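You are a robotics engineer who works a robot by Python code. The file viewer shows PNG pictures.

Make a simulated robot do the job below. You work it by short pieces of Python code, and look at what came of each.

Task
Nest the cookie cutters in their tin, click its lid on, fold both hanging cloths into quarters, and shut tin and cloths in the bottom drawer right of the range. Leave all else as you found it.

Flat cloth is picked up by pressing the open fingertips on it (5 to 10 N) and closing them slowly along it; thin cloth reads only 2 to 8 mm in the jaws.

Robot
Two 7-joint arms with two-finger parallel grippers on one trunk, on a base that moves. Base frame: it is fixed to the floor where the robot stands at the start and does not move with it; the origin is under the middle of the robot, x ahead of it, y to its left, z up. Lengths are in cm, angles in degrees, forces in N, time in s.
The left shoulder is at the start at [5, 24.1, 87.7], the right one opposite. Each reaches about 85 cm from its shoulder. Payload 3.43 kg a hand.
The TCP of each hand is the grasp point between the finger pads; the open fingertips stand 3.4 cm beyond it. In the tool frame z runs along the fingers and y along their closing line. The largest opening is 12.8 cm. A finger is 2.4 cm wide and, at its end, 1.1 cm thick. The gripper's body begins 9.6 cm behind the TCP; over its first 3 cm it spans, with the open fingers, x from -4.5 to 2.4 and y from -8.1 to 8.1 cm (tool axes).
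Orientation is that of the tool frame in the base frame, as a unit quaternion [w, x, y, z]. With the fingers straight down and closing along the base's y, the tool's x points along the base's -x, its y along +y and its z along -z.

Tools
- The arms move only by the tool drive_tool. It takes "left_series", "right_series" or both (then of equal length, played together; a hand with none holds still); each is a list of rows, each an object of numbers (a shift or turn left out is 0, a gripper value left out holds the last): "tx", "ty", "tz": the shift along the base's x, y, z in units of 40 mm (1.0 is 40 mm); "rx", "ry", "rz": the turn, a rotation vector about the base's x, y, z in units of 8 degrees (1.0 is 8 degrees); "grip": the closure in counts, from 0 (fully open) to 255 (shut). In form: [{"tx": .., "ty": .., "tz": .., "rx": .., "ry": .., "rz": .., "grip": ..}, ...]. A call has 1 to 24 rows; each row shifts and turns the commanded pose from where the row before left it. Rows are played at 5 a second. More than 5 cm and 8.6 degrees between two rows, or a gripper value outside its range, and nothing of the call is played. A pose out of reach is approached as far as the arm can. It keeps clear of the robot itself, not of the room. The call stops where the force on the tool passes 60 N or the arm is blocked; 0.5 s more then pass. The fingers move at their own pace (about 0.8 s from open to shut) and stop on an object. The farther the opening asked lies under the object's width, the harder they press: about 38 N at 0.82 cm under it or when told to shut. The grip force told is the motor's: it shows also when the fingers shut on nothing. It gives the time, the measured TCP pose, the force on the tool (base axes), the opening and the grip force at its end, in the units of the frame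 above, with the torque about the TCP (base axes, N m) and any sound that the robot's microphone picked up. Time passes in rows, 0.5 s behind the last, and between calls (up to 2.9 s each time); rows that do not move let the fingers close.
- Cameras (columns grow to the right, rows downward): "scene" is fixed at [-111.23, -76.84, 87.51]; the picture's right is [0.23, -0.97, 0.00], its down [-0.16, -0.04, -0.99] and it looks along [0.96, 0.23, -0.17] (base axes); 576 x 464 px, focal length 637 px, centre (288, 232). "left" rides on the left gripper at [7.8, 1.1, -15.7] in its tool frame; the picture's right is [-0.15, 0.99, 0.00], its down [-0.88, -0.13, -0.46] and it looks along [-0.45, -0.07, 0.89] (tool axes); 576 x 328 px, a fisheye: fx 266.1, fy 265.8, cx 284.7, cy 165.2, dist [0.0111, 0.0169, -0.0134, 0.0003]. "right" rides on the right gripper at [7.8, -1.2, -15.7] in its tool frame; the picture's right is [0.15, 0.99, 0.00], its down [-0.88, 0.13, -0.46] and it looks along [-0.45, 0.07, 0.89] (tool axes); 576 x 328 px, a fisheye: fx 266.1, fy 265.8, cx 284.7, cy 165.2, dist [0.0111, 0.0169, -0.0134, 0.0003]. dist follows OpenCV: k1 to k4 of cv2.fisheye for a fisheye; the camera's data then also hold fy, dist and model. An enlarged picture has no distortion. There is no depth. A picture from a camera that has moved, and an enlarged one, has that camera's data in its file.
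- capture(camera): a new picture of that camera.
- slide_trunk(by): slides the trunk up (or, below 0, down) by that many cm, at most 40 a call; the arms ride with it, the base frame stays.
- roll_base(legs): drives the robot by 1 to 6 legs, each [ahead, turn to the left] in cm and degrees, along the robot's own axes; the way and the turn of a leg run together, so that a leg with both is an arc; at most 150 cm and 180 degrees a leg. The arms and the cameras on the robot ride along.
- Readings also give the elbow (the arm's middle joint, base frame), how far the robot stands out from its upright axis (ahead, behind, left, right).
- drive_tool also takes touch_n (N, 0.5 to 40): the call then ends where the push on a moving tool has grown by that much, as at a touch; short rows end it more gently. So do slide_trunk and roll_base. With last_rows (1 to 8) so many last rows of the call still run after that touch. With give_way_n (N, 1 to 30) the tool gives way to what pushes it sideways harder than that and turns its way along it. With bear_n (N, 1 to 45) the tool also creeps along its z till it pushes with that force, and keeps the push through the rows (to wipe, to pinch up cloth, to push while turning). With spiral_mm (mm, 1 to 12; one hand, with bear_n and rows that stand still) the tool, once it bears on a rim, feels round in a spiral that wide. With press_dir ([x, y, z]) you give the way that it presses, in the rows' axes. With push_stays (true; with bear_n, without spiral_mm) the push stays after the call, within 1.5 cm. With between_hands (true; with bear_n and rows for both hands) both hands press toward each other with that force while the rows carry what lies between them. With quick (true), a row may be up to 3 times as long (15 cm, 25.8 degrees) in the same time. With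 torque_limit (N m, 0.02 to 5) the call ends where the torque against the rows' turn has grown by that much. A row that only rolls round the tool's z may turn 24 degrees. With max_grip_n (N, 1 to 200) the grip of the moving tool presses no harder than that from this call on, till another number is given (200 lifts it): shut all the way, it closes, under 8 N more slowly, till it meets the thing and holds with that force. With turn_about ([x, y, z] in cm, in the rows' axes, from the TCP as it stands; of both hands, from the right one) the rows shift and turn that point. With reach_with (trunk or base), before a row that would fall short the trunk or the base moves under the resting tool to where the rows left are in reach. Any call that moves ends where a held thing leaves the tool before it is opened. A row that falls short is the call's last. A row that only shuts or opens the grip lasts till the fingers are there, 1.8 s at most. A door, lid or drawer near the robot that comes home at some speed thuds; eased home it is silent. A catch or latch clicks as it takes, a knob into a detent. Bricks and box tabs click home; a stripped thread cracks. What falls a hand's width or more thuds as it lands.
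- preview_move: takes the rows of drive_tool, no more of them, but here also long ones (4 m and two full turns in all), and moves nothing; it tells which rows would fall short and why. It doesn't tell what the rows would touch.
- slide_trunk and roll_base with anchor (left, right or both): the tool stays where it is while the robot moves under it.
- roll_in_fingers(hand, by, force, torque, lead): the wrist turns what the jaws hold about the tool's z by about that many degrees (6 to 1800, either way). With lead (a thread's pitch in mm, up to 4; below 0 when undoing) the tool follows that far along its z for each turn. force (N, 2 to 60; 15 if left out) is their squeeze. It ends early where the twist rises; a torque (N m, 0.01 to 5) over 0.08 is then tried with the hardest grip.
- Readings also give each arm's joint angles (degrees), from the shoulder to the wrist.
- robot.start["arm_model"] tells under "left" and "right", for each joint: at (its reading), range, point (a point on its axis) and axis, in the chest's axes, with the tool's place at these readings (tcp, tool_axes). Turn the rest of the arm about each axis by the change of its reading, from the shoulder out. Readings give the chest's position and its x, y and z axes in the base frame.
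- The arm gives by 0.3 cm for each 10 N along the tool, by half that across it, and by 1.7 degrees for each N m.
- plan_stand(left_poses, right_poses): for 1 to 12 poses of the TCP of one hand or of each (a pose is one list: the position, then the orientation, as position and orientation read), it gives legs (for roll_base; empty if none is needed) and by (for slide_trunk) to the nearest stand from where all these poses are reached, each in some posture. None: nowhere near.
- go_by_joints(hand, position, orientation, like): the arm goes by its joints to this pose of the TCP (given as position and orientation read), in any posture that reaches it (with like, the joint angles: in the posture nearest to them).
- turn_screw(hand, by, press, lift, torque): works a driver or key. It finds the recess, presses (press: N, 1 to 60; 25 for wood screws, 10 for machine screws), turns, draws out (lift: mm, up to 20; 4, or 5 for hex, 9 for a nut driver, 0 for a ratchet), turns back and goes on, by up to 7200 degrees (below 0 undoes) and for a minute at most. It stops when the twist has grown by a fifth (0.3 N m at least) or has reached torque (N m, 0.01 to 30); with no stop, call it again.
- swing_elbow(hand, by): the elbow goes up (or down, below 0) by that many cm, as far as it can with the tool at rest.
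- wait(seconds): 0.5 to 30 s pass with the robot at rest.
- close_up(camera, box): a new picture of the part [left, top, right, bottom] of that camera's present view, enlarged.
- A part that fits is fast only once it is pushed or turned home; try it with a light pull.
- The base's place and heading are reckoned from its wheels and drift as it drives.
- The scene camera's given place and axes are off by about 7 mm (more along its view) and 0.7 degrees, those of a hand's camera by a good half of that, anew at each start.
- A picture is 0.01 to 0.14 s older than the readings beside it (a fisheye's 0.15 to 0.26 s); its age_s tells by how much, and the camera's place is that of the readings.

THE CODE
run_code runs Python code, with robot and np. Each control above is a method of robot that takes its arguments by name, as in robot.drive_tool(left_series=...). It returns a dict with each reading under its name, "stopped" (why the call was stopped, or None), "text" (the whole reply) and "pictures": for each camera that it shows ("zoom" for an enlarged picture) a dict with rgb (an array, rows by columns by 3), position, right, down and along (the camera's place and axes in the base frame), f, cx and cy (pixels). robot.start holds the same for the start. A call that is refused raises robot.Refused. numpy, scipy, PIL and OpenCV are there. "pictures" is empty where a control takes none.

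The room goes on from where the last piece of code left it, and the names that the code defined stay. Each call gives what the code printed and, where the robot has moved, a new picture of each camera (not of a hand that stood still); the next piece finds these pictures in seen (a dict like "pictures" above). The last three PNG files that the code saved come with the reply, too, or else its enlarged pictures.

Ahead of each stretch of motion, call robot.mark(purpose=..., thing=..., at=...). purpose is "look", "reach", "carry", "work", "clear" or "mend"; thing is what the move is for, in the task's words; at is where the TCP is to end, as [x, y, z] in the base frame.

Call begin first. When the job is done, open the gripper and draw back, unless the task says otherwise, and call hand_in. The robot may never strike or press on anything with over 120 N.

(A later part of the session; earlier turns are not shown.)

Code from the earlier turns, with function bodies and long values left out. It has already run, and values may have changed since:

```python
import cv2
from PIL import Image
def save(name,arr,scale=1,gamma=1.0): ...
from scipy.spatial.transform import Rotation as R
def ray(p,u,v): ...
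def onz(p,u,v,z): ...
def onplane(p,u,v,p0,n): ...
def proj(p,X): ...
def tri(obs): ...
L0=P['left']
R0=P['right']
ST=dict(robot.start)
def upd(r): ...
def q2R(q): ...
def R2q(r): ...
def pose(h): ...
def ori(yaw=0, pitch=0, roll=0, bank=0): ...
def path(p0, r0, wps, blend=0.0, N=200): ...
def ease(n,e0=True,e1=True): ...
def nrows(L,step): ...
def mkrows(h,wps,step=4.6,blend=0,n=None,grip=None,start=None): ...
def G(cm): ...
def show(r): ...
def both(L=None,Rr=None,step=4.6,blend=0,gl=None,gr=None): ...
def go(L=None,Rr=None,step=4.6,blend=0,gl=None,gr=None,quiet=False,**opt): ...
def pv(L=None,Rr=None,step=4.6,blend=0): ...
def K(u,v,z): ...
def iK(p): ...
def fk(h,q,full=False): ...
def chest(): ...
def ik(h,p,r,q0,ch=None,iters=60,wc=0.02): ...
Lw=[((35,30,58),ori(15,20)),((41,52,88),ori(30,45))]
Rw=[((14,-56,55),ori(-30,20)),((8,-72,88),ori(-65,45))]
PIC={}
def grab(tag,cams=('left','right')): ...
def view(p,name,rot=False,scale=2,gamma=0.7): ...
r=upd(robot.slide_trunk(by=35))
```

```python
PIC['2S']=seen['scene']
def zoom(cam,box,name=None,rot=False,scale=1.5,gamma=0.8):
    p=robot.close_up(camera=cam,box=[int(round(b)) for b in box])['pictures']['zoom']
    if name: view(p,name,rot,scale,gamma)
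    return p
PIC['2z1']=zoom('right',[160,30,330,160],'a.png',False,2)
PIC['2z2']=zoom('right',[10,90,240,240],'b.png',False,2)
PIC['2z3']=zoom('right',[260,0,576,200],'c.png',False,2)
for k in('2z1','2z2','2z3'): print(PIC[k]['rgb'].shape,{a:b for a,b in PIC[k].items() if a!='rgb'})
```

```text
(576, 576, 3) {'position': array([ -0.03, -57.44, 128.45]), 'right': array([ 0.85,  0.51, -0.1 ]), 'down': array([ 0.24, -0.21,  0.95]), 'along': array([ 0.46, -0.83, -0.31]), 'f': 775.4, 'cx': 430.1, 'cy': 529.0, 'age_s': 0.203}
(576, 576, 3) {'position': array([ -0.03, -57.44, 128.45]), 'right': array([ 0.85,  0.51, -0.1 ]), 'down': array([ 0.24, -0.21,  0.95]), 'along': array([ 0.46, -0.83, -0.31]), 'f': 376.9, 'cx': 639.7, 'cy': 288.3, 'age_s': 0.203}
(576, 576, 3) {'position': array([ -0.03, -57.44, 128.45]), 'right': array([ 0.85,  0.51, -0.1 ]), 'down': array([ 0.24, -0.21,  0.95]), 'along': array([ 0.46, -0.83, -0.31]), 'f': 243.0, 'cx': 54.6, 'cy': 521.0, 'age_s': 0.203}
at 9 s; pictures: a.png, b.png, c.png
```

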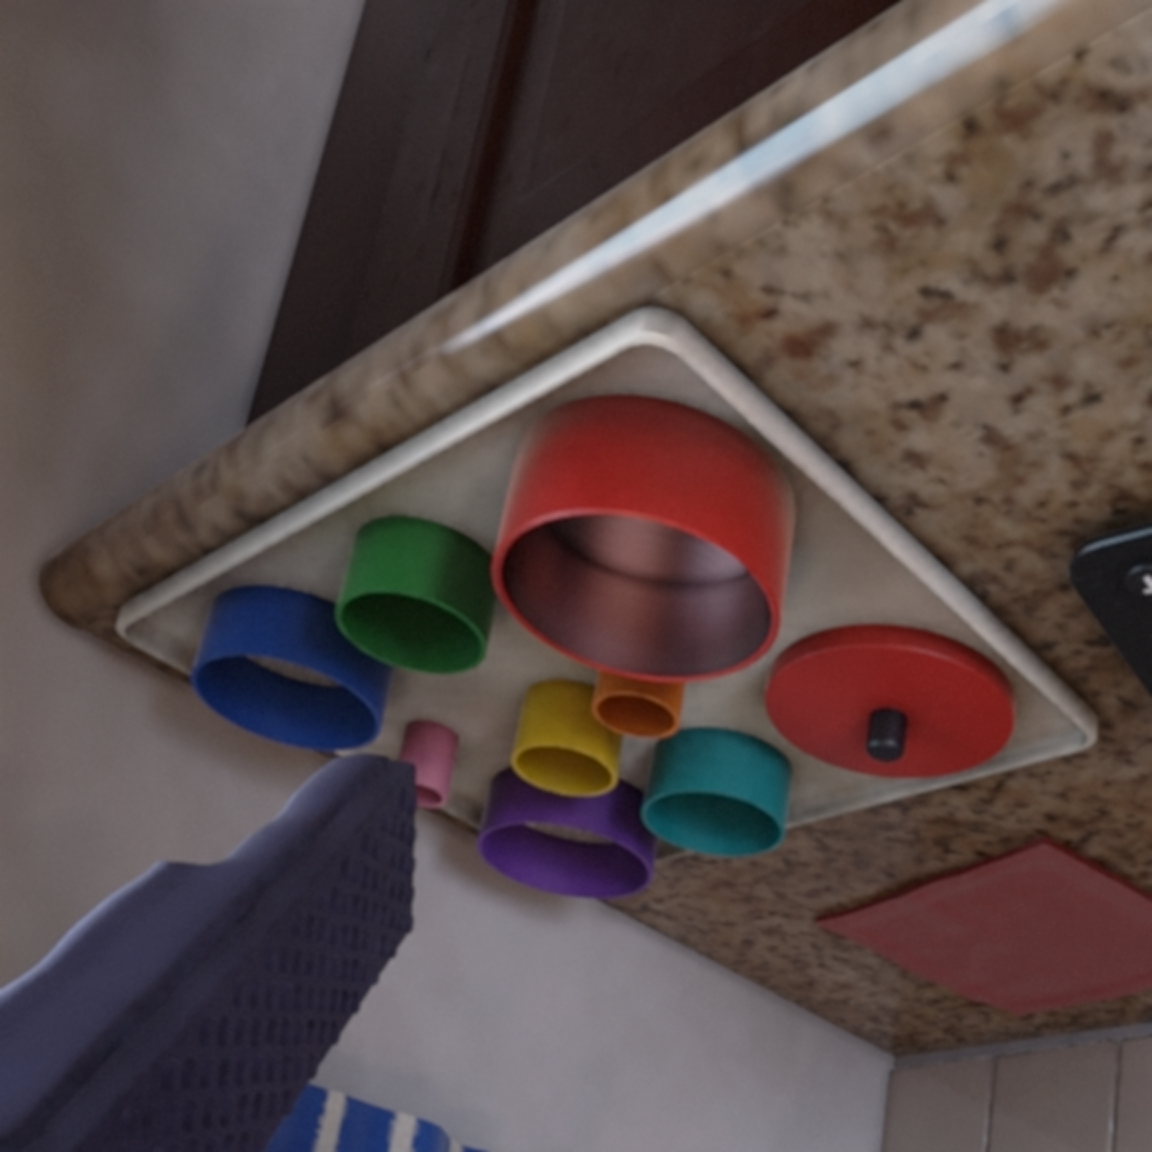

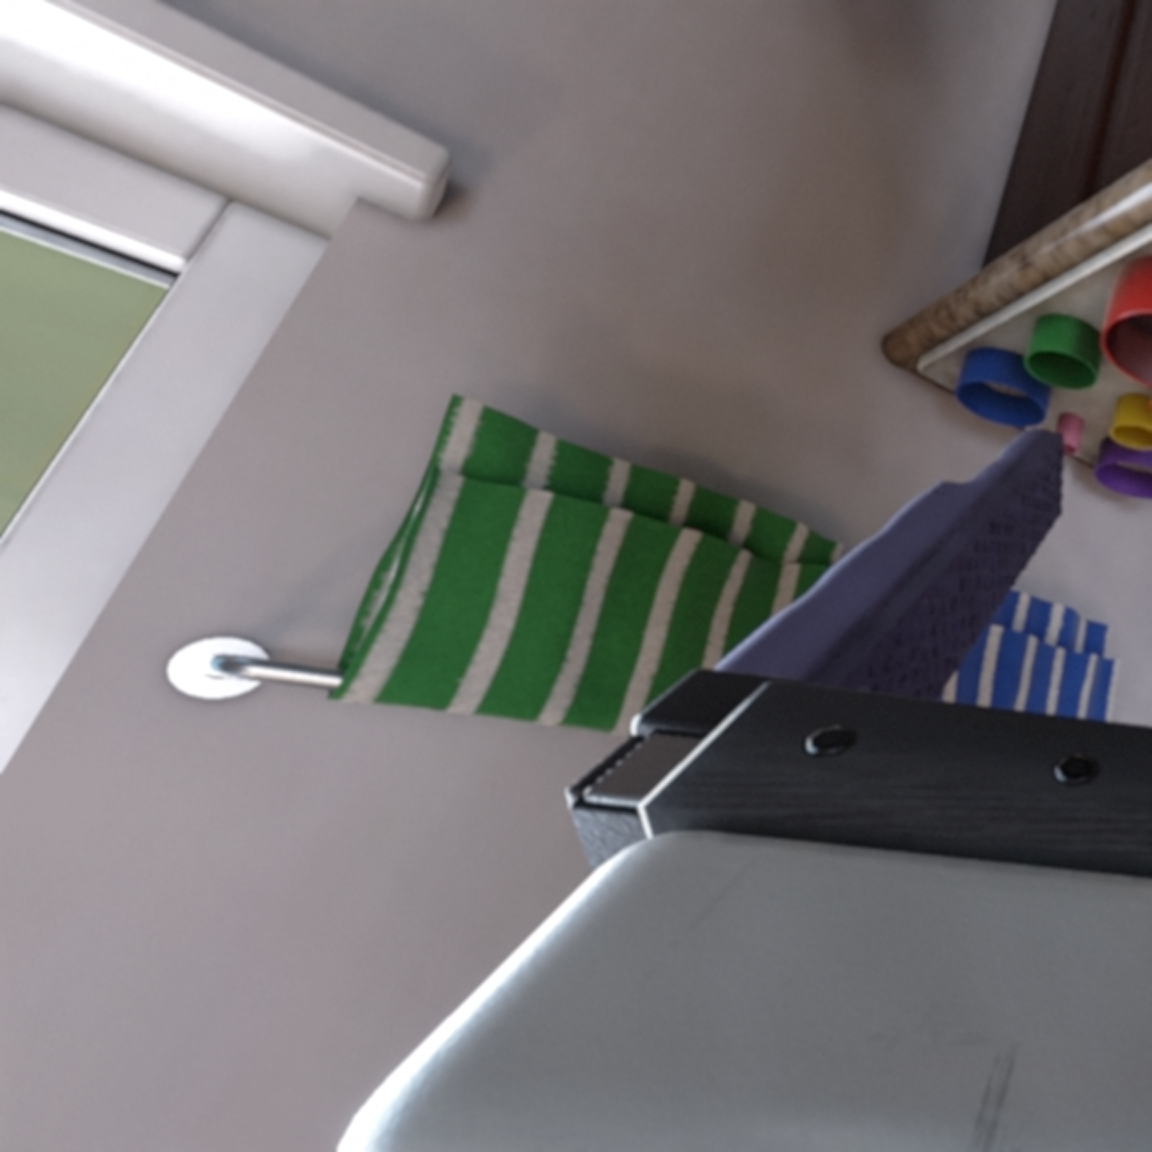

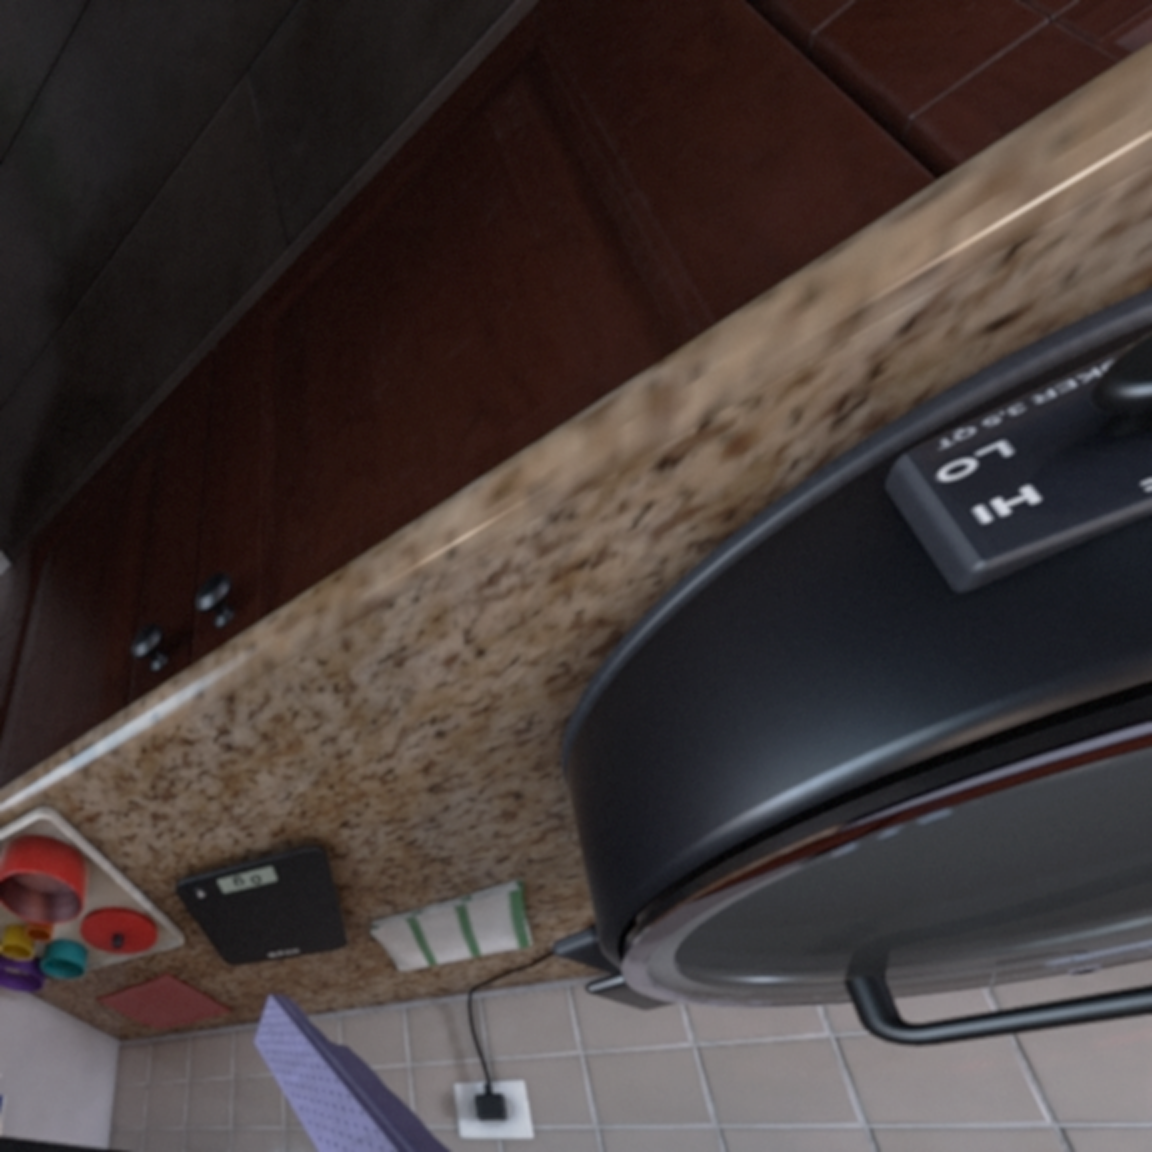

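```python
def T(obs):
    X,e=tri(obs); return iK(X),e
S2=PIC['2S'];R1=PIC['1R'];R2=PIC['2R']
z1,z2,z3=PIC['2z1'],PIC['2z2'],PIC['2z3']
print('knob L',T([(S2,457,199),(R1,328,102),(z3,213/2,593/2)]))
print('knob R',T([(S2,494,201),(R1,285,114),(z3,147/2,641/2)]))
print('plug',T([(S2,491,53),(z3,490/2,1106/2)]))
print('scale corner',T([(S2,473,111),(z3,345/2,944/2)]))
print('green cloth low corner',T([(R1,27,272),(z2,455/2,396/2)]))
print('sill',T([(R1,19,199),(z2,447/2,158/2)]))
def ortho(p,z,u0,u1,v0,v1,res=0.1,grid=5,img=None):
    # top view: picture up = +u, left = +v
    us=np.arange(u1,u0,-res);vs=np.arange(v1,v0,-res)
    U,V=np.meshgrid(us,vs,indexing='ij')
    X=np.moveaxis(K(U,V,np.full_like(U,z)),0,-1)+OFF
    uv=proj(p,X).astype(np.float32)
    o=cv2.remap(p['rgb'] if img is None else img,uv[...,0],uv[...,1],cv2.INTER_CUBIC)
    o=(255*(o/255.)**0.75).astype(np.uint8)
    if grid:
        for u in np.arange(np.ceil(u0/grid)*grid,u1,grid):
            y=int(round((u1-u)/res)); ov=o.copy(); cv2.line(ov,(0,y),(o.shape[1],y),(255,255,255),1); o=cv2.addWeighted(ov,.3,o,.7,0); cv2.putText(o,'%g'%u,(2,y-2),0,0.45,(255,255,0),1)
        for v in np.arange(np.ceil(v0/grid)*grid,v1,grid):
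            x=int(round((v1-v)/res)); ov=o.copy(); cv2.line(ov,(x,0),(x,o.shape[0]),(255,255,255),1); o=cv2.addWeighted(ov,.3,o,.7,0); cv2.putText(o,'%g'%v,(x+2,12),0,0.45,(255,255,0),1)
    return o
OFF=np.zeros(3)
save('a.png',ortho(R2,90,35,115,-150,-30,0.1,10))
```

```text
knob L (array([ 46.3 , -69.27,  73.49]), [1.01, 0.79, 0.25])
knob R (array([ 46.08, -76.55,  73.64]), [0.99, 0.73, 0.29])
plug (array([112.19, -54.61, 108.21]), [1.02, 1.02])
scale corner (array([ 77.03, -63.91,  93.04]), [3.83, 3.83])
green cloth low corner (array([  19.  , -119.38,  109.29]), [0.11, 0.11])
sill (array([  14.38, -120.4 ,   94.57]), [0.14, 0.14])
at 9 s; pictures: a.png
```

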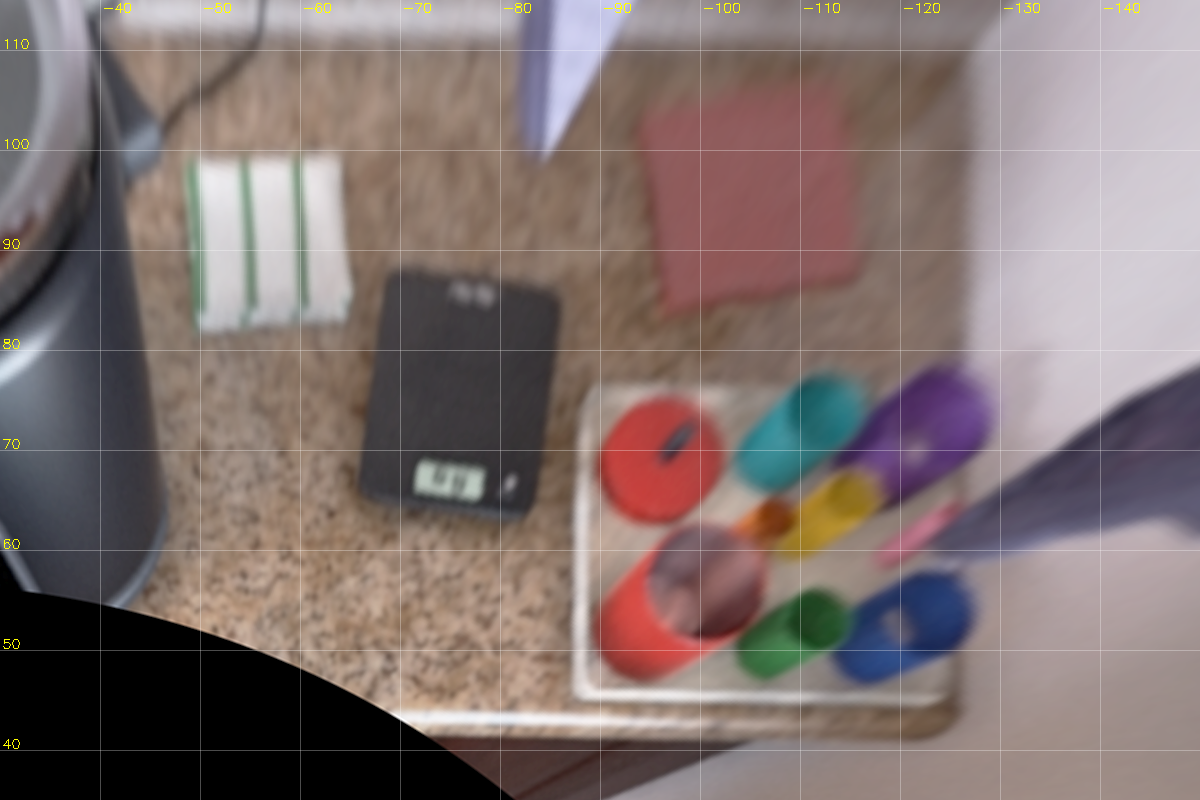

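```python
NV=K(0,1,0);NU=K(1,0,0)
def onv(p,u,v,vv): return iK(onplane(p,u,v,K(0,vv,0)+OFF,NV)-OFF)
def onu(p,u,v,uu): return iK(onplane(p,u,v,K(uu,0,0)+OFF,NU)-OFF)
def onzk(p,u,v,z): return iK(onz(p,u,v,z)-OFF)
for n,(a,b) in dict(g_low_near=(455,396),g_front_near=(440,470),g_top_near=(332,698),g_low_far=(843,543),g_top_mid=(615,729),rail_end=(222,666),blue_low_far=(1106,624),blue_front_far=(1117,660),blue_low=(1015,591)).items():
    print(n,onv(z2,a/2,b/2,-119.4))
print('mount',onv(z2,216/2,668/2,-125.5))
def wallview(p,vv,u0,u1,z0,z1,res=0.1,grid=5):
    us=np.arange(u1,u0,-res);zs=np.arange(z1,z0,-res)
    Z,U=np.meshgrid(zs,us,indexing='ij')
    X=np.moveaxis(K(U,np.full_like(U,vv),Z),0,-1)+OFF
    uv=proj(p,X).astype(np.float32)
    o=cv2.remap(p['rgb'],uv[...,0],uv[...,1],cv2.INTER_CUBIC); o=(255*(o/255.)**0.75).astype(np.uint8)
    for z in np.arange(np.ceil(z0/grid)*grid,z1,grid):
        y=int(round((z1-z)/res)); ov=o.copy(); cv2.line(ov,(0,y),(o.shape[1],y),(255,255,255),1); o=cv2.addWeighted(ov,.3,o,.7,0); cv2.putText(o,'%g'%z,(2,y-2),0,0.45,(255,255,0),1)
    for u in np.arange(np.ceil(u0/grid)*grid,u1,grid):
        x=int(round((u1-u)/res)); ov=o.copy(); cv2.line(ov,(x,0),(x,o.shape[0]),(255,255,255),1); o=cv2.addWeighted(ov,.3,o,.7,0); cv2.putText(o,'%g'%u,(x+2,12),0,0.45,(255,255,0),1)
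    return o
save('a.png',wallview(R2,-119.4,0,110,85,150,0.1,10))
PIC['2z4']=zoom('left',[440,0,576,170],'b.png',True,1.5)
PIC['2z5']=zoom('right',[440,200,576,328],'c.png',True,1.5)
```

```text
g_low_near [  19.11 -119.4   109.27]
g_front_near [  19.91 -119.4   113.86]
g_top_near [  20.07 -119.4   127.42]
g_low_far [  42.04 -119.4   110.53]
g_top_mid [  32.15 -119.4   127.2 ]
rail_end [  16.15 -119.4   126.53]
blue_low_far [  69.41 -119.4   110.09]
blue_front_far [  71.71 -119.4   113.55]
blue_low [  58.02 -119.4   109.8 ]
mount [  15.62 -125.5   126.5 ]
at 9 s; pictures: a.png, b.png, c.png
```

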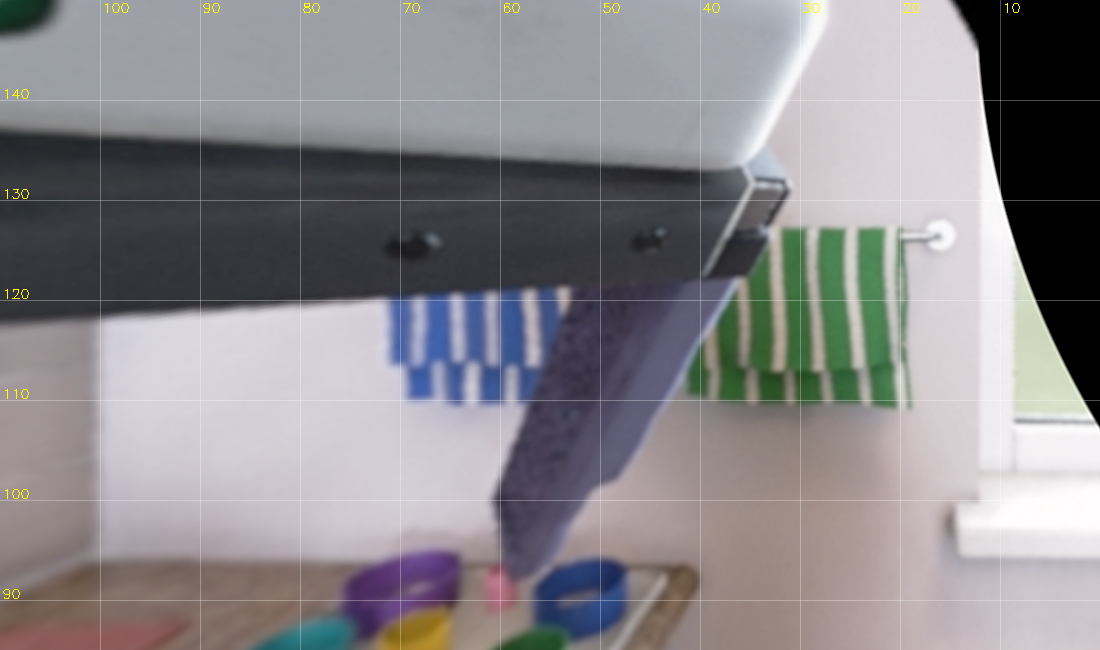

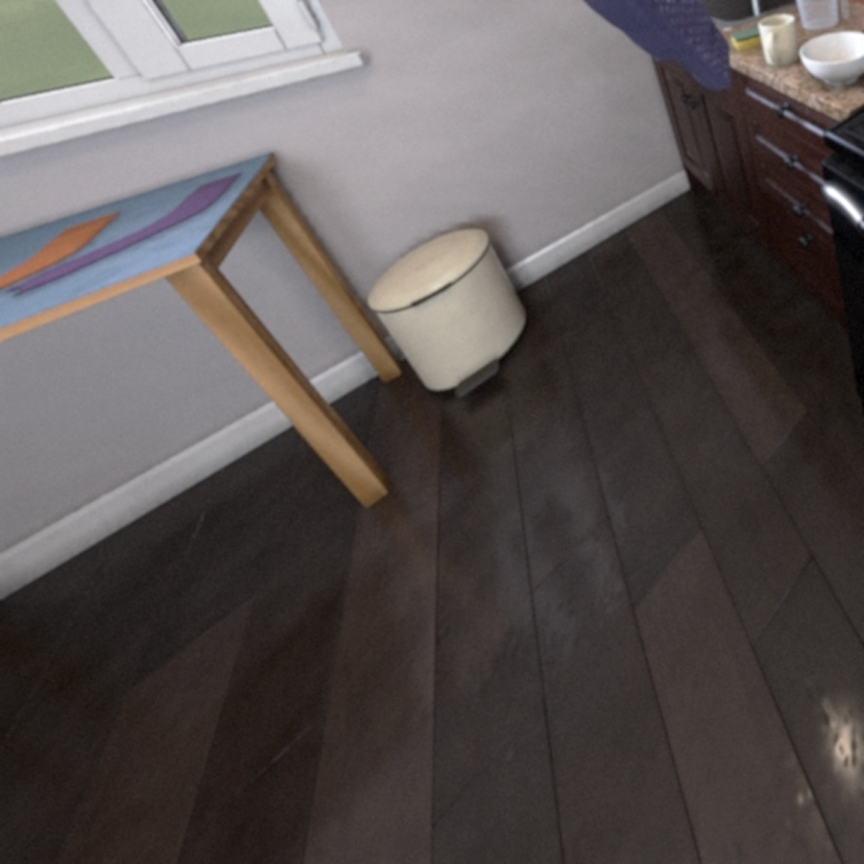

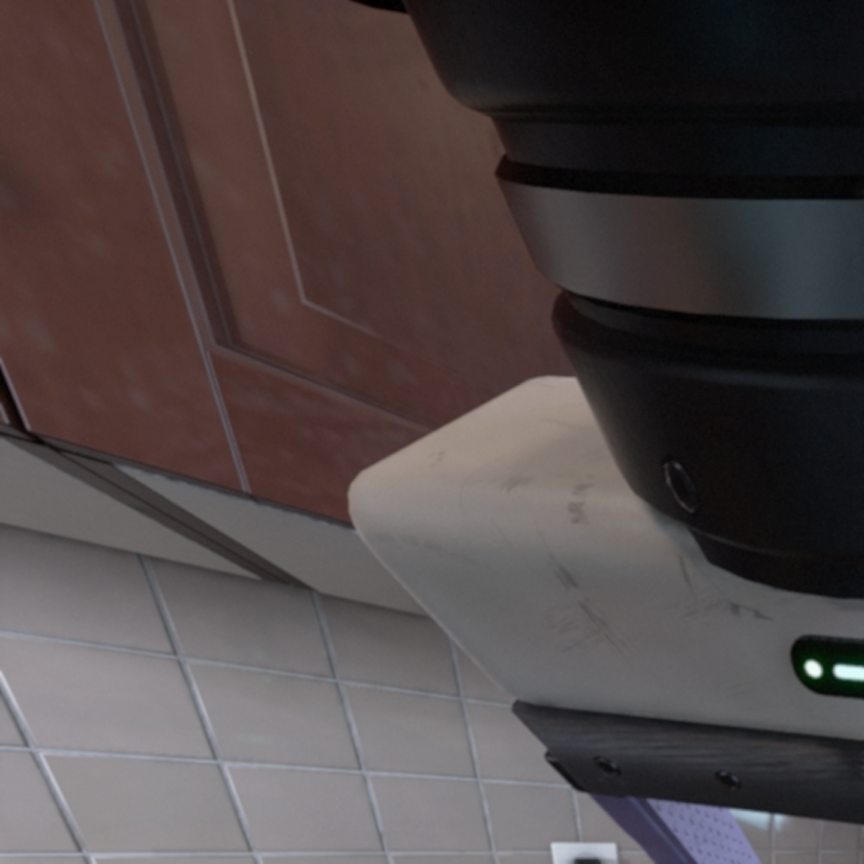

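```python
print('knee R',tri([(L0,160,12),(R0,462,47)]))
print('cooker knob',T([(S2,308,81),(z3,1130/2,385/2)]))
print('cooker handle',T([(S2,364,13),(z3,880/2,1030/2)]))
for nm,px in dict(k1=(220,162),k2=(220,219),k3=(220,273),k4=(221,313)).items(): print(nm,onu(S2,*px,46.0))
for nm,px in dict(tl=(160,289),tr=(305,317),bl=(162,383),br=(304,427)).items(): print(nm,onu(S2,*px,48.7))
Lw=[((47.5,20,122),ori(-20,25))]
Rw=[((20,-50,112),ori(-35,15)),((32,-24,107),ori(10,5)),((36,-2,110),ori(60,40))]
r=pv(Lw,Rw,blend=8)
for w in Lw+Rw: print(iK(w[0]))
```

```text
knee R (array([ 15.18, -13.1 ,  26.68]), [0.67, 0.67])
cooker knob (array([ 48.07, -32.84,  96.98]), [0.49, 0.49])
cooker handle (array([ 68.28, -35.89, 114.28]), [0.26, 0.26])
k1 [46.   -7.74 78.07]
k2 [46.   -7.4  63.66]
k3 [46.   -7.08 49.56]
k4 [46.   -7.17 38.89]
tl [48.7  17.54 41.1 ]
tr [ 48.7  -31.35  41.3 ]
bl [48.7  18.05 12.7 ]
br [ 48.7  -31.21  12.74]
22 rows: every row is in reach
[ 37.43  35.43 122.  ]
[ 36.31 -39.77 112.  ]
[ 38.4  -11.21 107.  ]
[ 34.4   10.79 110.  ]
at 9 s; pictures: scene
```

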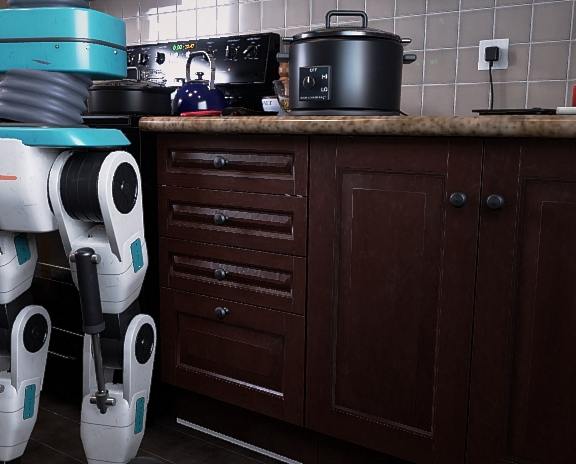

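```python
robot.mark(purpose='reach',thing='cookie cutters',at=K(55,-100,122).round(1).tolist())
r=go(Lw,Rw,blend=8)
grab('3')
```

```text
t 14.2 stopped: None
left [47.57, 19.95, 121.98] [0.217, 0.169, 0.961, -0.038] F [2.0, -1.8, -0.5] T [0.33, 0.18, 0.4] open 12.82 gf 0.1 j [98.0, 47.7, -59.5, 108.5, 89.9, -103.6, 40.2] elb [26.8, 45.9, 126.8]
right [36.01, -2.01, 110.07] [0.294, -0.468, 0.816, 0.172] F [1.2, 1.7, 1.0] T [-0.35, 0.26, -0.07] open 12.82 gf 0.1 j [-53.4, 137.3, 66.1, 137.7, 83.5, -39.3, 42.4] elb [24.8, -43.8, 136.4]
{"left joints allow a turn about the tool's z of": [210.0, -130.0], "right joints allow a turn about the tool's z of": [130.0, -220.0], 'trunk travel left (down, up)': [-39.8, 0.3], 'robot x, y, heading': [0.12, 0.19, 0.1], 'stands out': [52.0, 28.0, 53.0, 51.0], 'chest position': [0.01, -0.0, 122.72]}
at 14 s; pictures: scene, right, left
```

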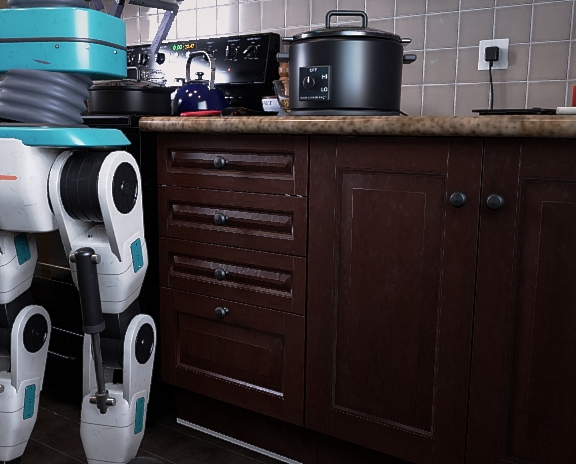

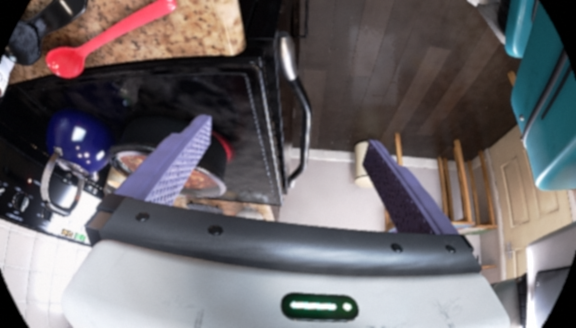

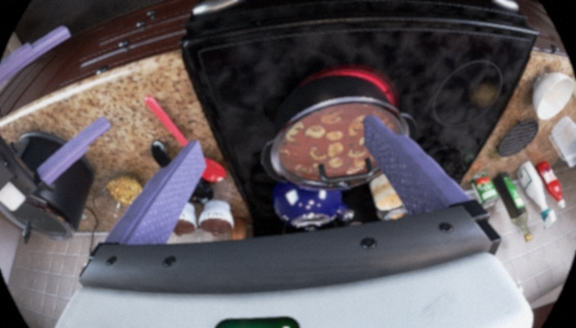

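```python
robot.mark(purpose='reach',thing='cookie cutters',at=K(53,-100,122).round(1).tolist())
r=upd(robot.roll_base(legs=[[0,-110.6],[24,0],[46.9,30]])); show(r)
grab('4')
for h in('left','right'): print(h,iK(ST[h+'_position']),iK(ST[h+'_elbow']))
print(iK(ST['chest position']))
```

```text
t 23.4 stopped: None
left [14.7, -111.24, 121.99] [0.14, 0.751, 0.623, -0.168] F [1.5, -2.0, 0.3] T [0.31, 0.1, 0.12] open 12.82 gf 0.0 j [98.0, 47.6, -59.4, 108.4, 89.9, -103.8, 40.3] elb [36.9, -86.6, 126.8]
right [-8.86, -103.44, 110.05] [0.336, 0.168, 0.925, -0.059] F [1.9, -1.8, 0.5] T [0.37, 0.43, 0.15] open 12.82 gf 0.0 j [-53.4, 137.2, 65.9, 137.7, 83.7, -38.9, 41.6] elb [-52.0, -99.1, 136.3]
{'trunk travel left (down, up)': [-39.8, 0.3], 'robot x, y, heading': [-12.31, -67.83, -80.5], 'stands out': [52.0, 28.0, 53.0, 51.0], 'chest position': [-12.73, -67.59, 122.72]}
left [ 52.9  -98.96 121.99] [ 65.01 -68.08 126.8 ]
right [ 28.1  -99.94 110.05] [ -13.81 -111.06  136.3 ]
[ 11.86 -67.75 122.72]
at 23 s; pictures: scene, right, left
```

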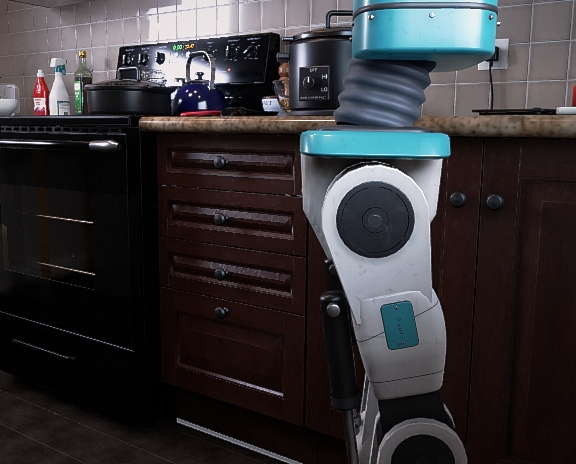

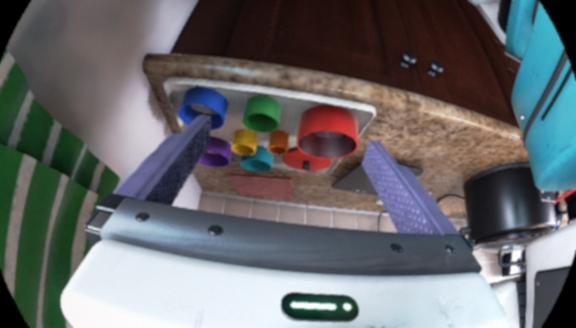

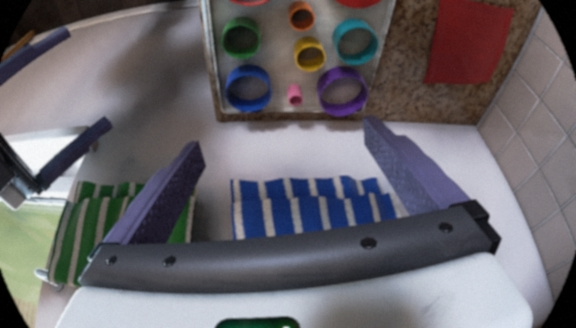

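```python
PIC['4zL']=zoom('left',[200,0,400,130],'a.png',False,2)
PIC['4zR']=zoom('right',[170,70,380,190],'b.png',False,2)
PIC['4zL2']=zoom('left',[30,130,420,300],'c.png',False,2)
for k in('4zL','4zR','4zL2'): print(PIC[k]['rgb'].shape,{a:b for a,b in PIC[k].items() if a!='rgb'})
print(repr(PIC['4zL']['right'].tolist()),PIC['4zL']['position'].tolist())
```

```text
(576, 576, 3) {'position': array([ 18.26, -97.97, 132.74]), 'right': array([ 0.95, -0.31,  0.06]), 'down': array([-0.24, -0.57,  0.79]), 'along': array([-0.21, -0.76, -0.61]), 'f': 632.0, 'cx': 238.9, 'cy': 571.7, 'age_s': 0.235}
(576, 576, 3) {'position': array([-24.3 , -98.96, 117.05]), 'right': array([ 0.24,  0.97, -0.09]), 'down': array([ 0.4 , -0.01,  0.91]), 'along': array([ 0.88, -0.26, -0.39]), 'f': 662.1, 'cx': 317.4, 'cy': 386.8, 'age_s': 0.203}
(576, 576, 3) {'position': array([ 18.26, -97.97, 132.74]), 'right': array([ 0.95, -0.31,  0.06]), 'down': array([-0.24, -0.57,  0.79]), 'along': array([-0.21, -0.76, -0.61]), 'f': 260.2, 'cx': 416.8, 'cy': 202.5, 'age_s': 0.235}
[0.9485, -0.3103, 0.0639] [18.26, -97.97, 132.74]
at 23 s; pictures: a.png, b.png, c.png
```

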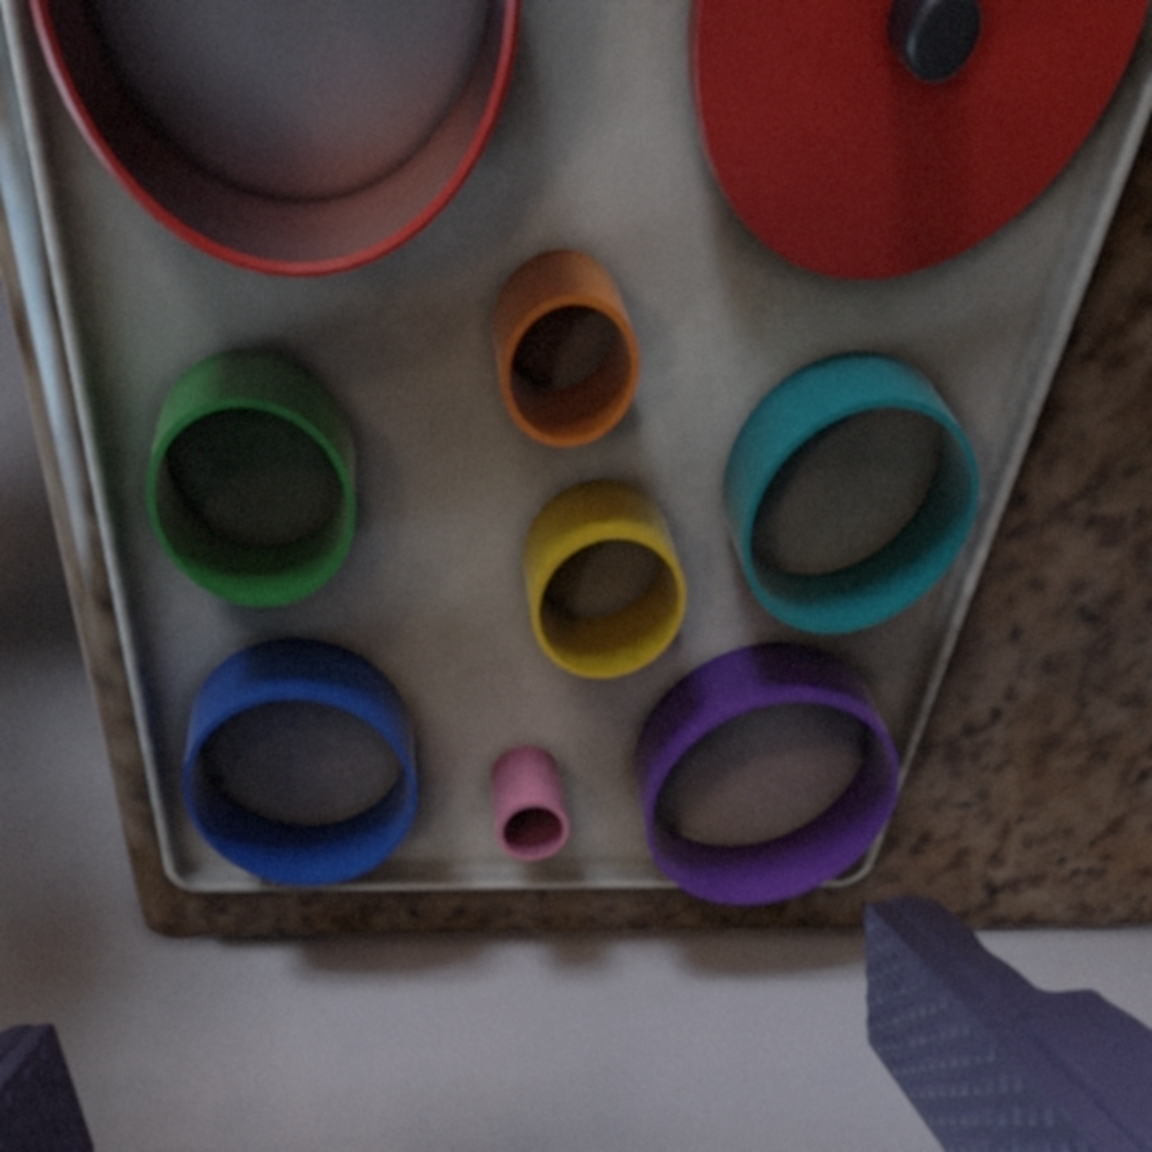

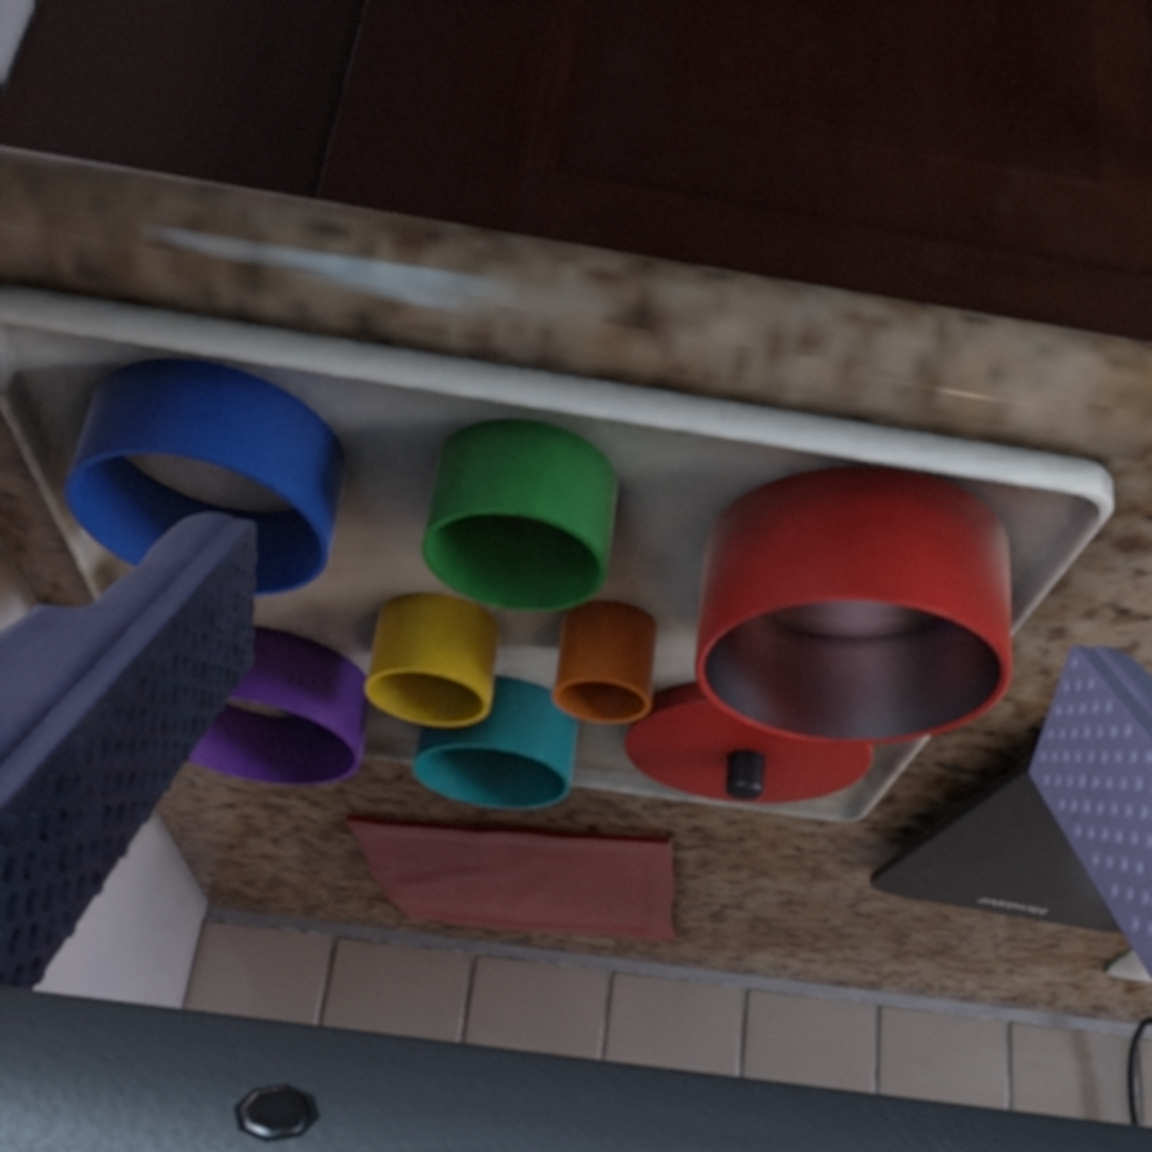

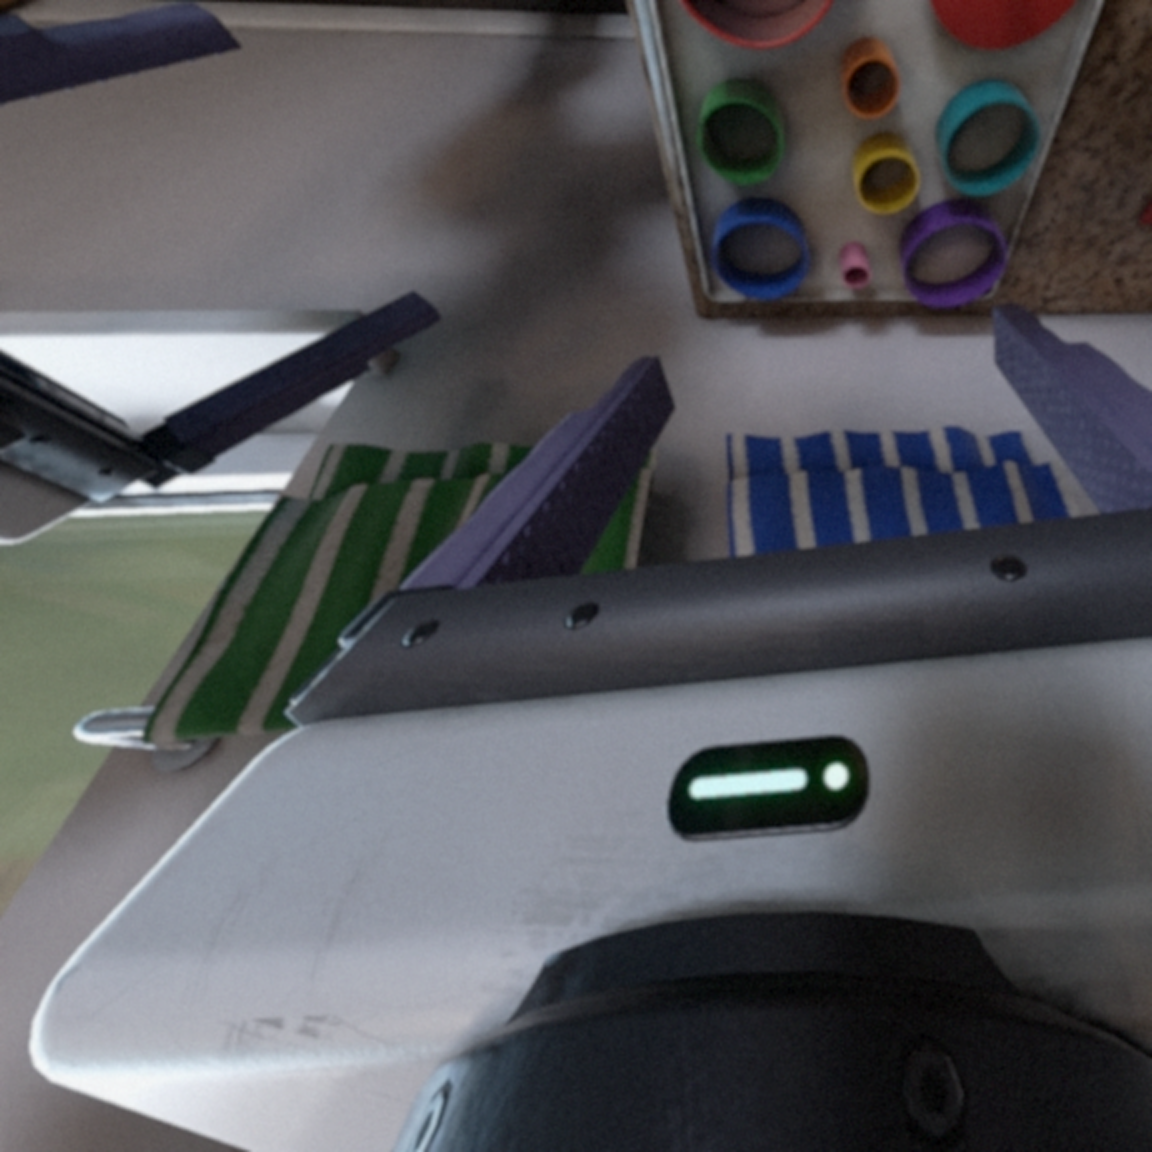

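```python
from scipy.optimize import least_squares
from scipy.ndimage import map_coordinates, gaussian_filter
from scipy.spatial import ConvexHull
zL,zR=PIC['4zL'],PIC['4zR']
init={'blue':((302,787),(200,522)),'green':((250,503),(515,560)),'orange':((571,373),(602,700)),'yellow':((609,603),(430,698)),'teal':((860,515),(493,773)),'purple':((772,797),(272,742))}
for k,(a,b) in init.items(): print(k,T([(zL,a[0]/2,a[1]/2),(zR,b[0]/2,b[1]/2)]))
print('lid knob',T([(zL,940/2,32/2),(zR,745/2,788/2)]))
print('tray corner',T([(zL,172/2,882/2),(zR,-25/2,305/2)]))
print('red cloth corner',T([(PIC['4L'],426,82),(zR,349/2,818/2)]))
```

```text
blue (array([  48.9 , -112.97,   94.72]), [0.22, 0.22])
green (array([  48.05, -102.96,   94.97]), [0.17, 0.17])
orange (array([ 57.12, -99.35,  94.95]), [0.16, 0.16])
yellow (array([  59.01, -105.93,   94.94]), [0.19, 0.19])
teal (array([  66.5 , -103.32,   94.59]), [0.11, 0.11])
purple (array([  65.94, -113.13,   94.9 ]), [0.4, 0.4])
lid knob (array([ 65.33, -92.18,  94.21]), [0.05, 0.05])
tray corner (array([  43.27, -118.91,   92.37]), [0.48, 0.48])
red cloth corner (array([  85.17, -111.8 ,   90.79]), [0.06, 0.06])
at 23 s; pictures: none, as the robot has not moved
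```

```python
def circ(c,r,z,n=72,a0=0,a1=2*np.pi):
    a=np.linspace(a0,a1,n,endpoint=(a1-a0<2*np.pi-1e-6))
    return np.stack([c[0]+r*np.cos(a),c[1]+r*np.sin(a),np.full(n,z)],1)
def drawc(img,p,c,r,z,col=(255,255,255),s=2):
    uv=proj(p,circ(c,r,z,120))
    for q in uv[::2]:
        cv2.circle(img,(int(round(((q[0]+0.5)*s-0.5)*4)),int(round(((q[1]+0.5)*s-0.5)*4))),3,col,-1,cv2.LINE_AA,2)
def big(p,s=2,gamma=0.7):
    a=(255*(p['rgb']/255.)**gamma).astype(np.uint8); return cv2.resize(a,None,fx=s,fy=s,interpolation=cv2.INTER_CUBIC)
HUE=dict(purple=272,blue=222,teal=183,green=120,yellow=50,orange=24,pink=338,red=2)
def colmask(p,name):
    a=gaussian_filter(p['rgb'].astype(np.float32),(0.8,0.8,0))/255
    hsv=cv2.cvtColor(a,cv2.COLOR_RGB2HSV)
    dh=np.abs((hsv[...,0]-HUE[name]+180)%360-180)
    tol=dict(purple=22,blue=18,teal=18,green=30,yellow=13,orange=11,pink=16,red=13)[name]
    smin=dict(purple=.42,blue=.5,teal=.45,green=.42,yellow=.6,orange=.6,pink=.3,red=.5)[name]
    return (dh<tol)&(hsv[...,1]>smin)&(hsv[...,2]>0.06)
def silpts(p,c,r,z0,z1,n=120):
    X=np.vstack([circ(c,r,z0,90),circ(c,r,z1,90)]); uv=proj(p,X); hv=uv[ConvexHull(uv).vertices]
    hv=np.vstack([hv,hv[:1]]); s=np.concatenate([[0],np.cumsum(np.linalg.norm(np.diff(hv,axis=0),axis=1))])
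    t=np.linspace(0,s[-1],n,endpoint=False); q=np.stack([np.interp(t,s,hv[:,0]),np.interp(t,s,hv[:,1])],1)
    tg=np.roll(q,-1,0)-np.roll(q,1,0); tg/=np.linalg.norm(tg,axis=1)[:,None]; nn=np.stack([tg[:,1],-tg[:,0]],1)
    if np.mean(np.sum(nn*(q-q.mean(0)),1))<0: nn=-nn
    return q,nn
def edgepts(p,name,c,r,z0,z1,w=8):
    m=colmask(p,name).astype(np.float32); a=gaussian_filter(p['rgb'].astype(np.float32),(0.6,0.6,0))
    q,nn=silpts(p,c,r,z0,z1); out=[]; ts=np.arange(-w-3,w+3.01,0.25); H,W=m.shape
    for qi,ni in zip(q,nn):
        xy=qi+ts[:,None]*ni
        if xy.min()<1 or xy[:,0].max()>W-2 or xy[:,1].max()>H-2: continue
        mm=map_coordinates(m,[xy[:,1],xy[:,0]],order=1)>0.5
        idx=np.where(mm[:-1]&~mm[1:])[0]; idx=idx[(idx>=12)&(idx<len(ts)-13)]
        if len(idx)==0: continue
        i=idx[np.argmin(np.abs(ts[idx]))]
        col=np.stack([map_coordinates(a[...,k],[xy[:,1],xy[:,0]],order=1) for k in range(3)],1)
        ci=col[i-10:i-5].mean(0); co=col[i+8:i+13].mean(0); d=ci-co
        if np.linalg.norm(d)<10: continue
        f=(col[i-8:i+10]-co)@d/(d@d); j=np.where((f[:-1]>=.5)&(f[1:]<.5))[0]
        if len(j)!=1: continue
        j=j[0]; t=ts[i-8+j]+0.25*(f[j]-.5)/(f[j]-f[j+1]); out.append(qi+t*ni)
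    return np.array(out).reshape(-1,2)
def rays(p,uv):
    if p.get('model')=='fisheye': return np.array(p['position'],float),np.array([ray(p,*q)[1] for q in uv])
    d=np.stack([(uv[:,0]-p['cx'])/p['f'],(uv[:,1]-p['cy'])/p['f'],np.ones(len(uv))],1)
    d=d@np.array([p['right'],p['down'],p['along']]); return np.array(p['position'],float),d/np.linalg.norm(d,axis=1)[:,None]
def silres(p,uv,c,r,z0,z1):
    X=np.vstack([circ(c,r,z0,180),circ(c,r,z1,180)]); h=ConvexHull(proj(p,X)); e=h.equations
    return (uv@e[:,:2].T+e[:,2]).max(1)
def adj(p,x):
    # camera correction: x[:3] shift in camera axes (cm), x[3:] turn in camera axes (deg)
    M=np.array([p['right'],p['down'],p['along']]).T; q=dict(p); M2=M@R.from_rotvec(np.radians(x[3:6])).as_matrix()
    q['position']=np.array(p['position'])+M@x[:3]; q['right'],q['down'],q['along']=M2.T; return q
names=['purple','blue','teal','green','yellow','orange','pink']
C0=dict(purple=(65.9,-113.1,4.3),blue=(48.9,-113,3.8),teal=(66.5,-103.3,3.3),green=(48.05,-103,2.75),yellow=(59,-105.9,2.2),orange=(57.1,-99.35,1.7),pink=(57.3,-115,1.1))
CY={k:np.array([*K(v[0],v[1],0)[:2],v[2]]) for k,v in C0.items()}
CY['red']=np.array([*K(50.3,-92.3,0)[:2],4.9])
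z0,z1,zt=91.3,94.85,96.3
camx={'L':np.zeros(6),'R':np.zeros(6)}
def overlay(p,CY,z0,z1,zt,pts=None):
    im=big(p)
    for k,v in CY.items():
        drawc(im,p,v,v[2],zt if k=='red' else z1); drawc(im,p,v,v[2],z0,(0,255,255))
    if pts:
        for e in pts:
            for q in e: cv2.circle(im,(int(q[0]*2+1),int(q[1]*2+1)),1,(255,0,0),-1)
    return im
for it,w in enumerate([14,8,5,3]):
    E={(cn,k):edgepts(adj(p,camx[cn]),k,v,v[2],z0,zt if k=='red' else z1,w) for cn,p in(('L',zL),('R',zR)) for k,v in CY.items()}
    ks=list(CY)
    def res(x):
        out=[]
        for cn,p,cx in(('L',zL,x[27:33]),('R',zR,x[33:39])):
            pp=adj(p,cx)
            for i,k in enumerate(ks):
                e=E[(cn,k)]
                if len(e): out.append(silres(pp,e,x[3*i:3*i+2],x[3*i+2],x[24],x[26] if k=='red' else x[25]))
        out.append(x[27:39]/np.array([.25,.25,.25,.25,.25,.25]*2)*1.0)
        return np.concatenate(out)
    x0=np.concatenate([np.concatenate([CY[k] for k in ks]),[z0,z1,zt],camx['L'],camx['R']])
    sol=least_squares(res,x0,loss='soft_l1',f_scale=0.7,diff_step=None,x_scale=1.0,max_nfev=20); x=sol.x
    CY={k:x[3*i:3*i+3] for i,k in enumerate(ks)}; z0,z1,zt=x[24:27]; camx={'L':x[27:33],'R':x[33:39]}
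    print(it,np.median(np.abs(sol.fun)),z0,z1,zt,camx)
for k,v in CY.items(): print(k,iK([v[0],v[1],2*v[2]]),len(E[('L',k)]),len(E[('R',k)]))
Image.fromarray(overlay(adj(zL,camx['L']),CY,z0,z1,zt,[E[('L',k)] for k in ks])).save('a.png')
Image.fromarray(overlay(adj(zR,camx['R']),CY,z0,z1,zt,[E[('R',k)] for k in ks])).save('b.png')
```

```text
0 0.475410399526325 91.65106490840085 95.08836940854364 96.65398994010096 {'L': array([ 0.07, -0.71,  0.21, -0.27,  0.04,  0.51]), 'R': array([-0.01,  0.46, -0.32,  0.22,  0.08, -0.27])}
1 0.484493188405537 91.66904330497066 95.09337421309282 96.5746163400031 {'L': array([ 0.06, -0.66,  0.17, -0.22,  0.  ,  0.52]), 'R': array([-0.02,  0.37, -0.26,  0.12,  0.1 , -0.27])}
2 0.45342380779254654 91.70128209732255 95.12583027783671 96.56379878706699 {'L': array([ 0.06, -0.56,  0.16, -0.16,  0.02,  0.51]), 'R': array([-0.02,  0.34, -0.26,  0.07,  0.06, -0.34])}
3 0.3996832898746412 91.74768510601959 95.1445918521277 96.56188256921912 {'L': array([ 0.06, -0.63,  0.16, -0.21, -0.04,  0.32]), 'R': array([-0.02,  0.35, -0.26,  0.11,  0.12, -0.41])}
purple [  66.   -113.54    9.12] 87 55
blue [  49.  -112.8    8. ] 93 84
teal [  66.34 -103.17    6.92] 109 79
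green [  48.33 -102.83    5.81] 82 117
yellow [  59.09 -105.81    4.79] 86 92
orange [ 57.2  -99.16   3.68] 117 120
pink [  57.32 -114.4     2.62] 120 0
red [ 50.13 -91.37  10.24] 52 78
at 23 s; pictures: a.png, b.png
```

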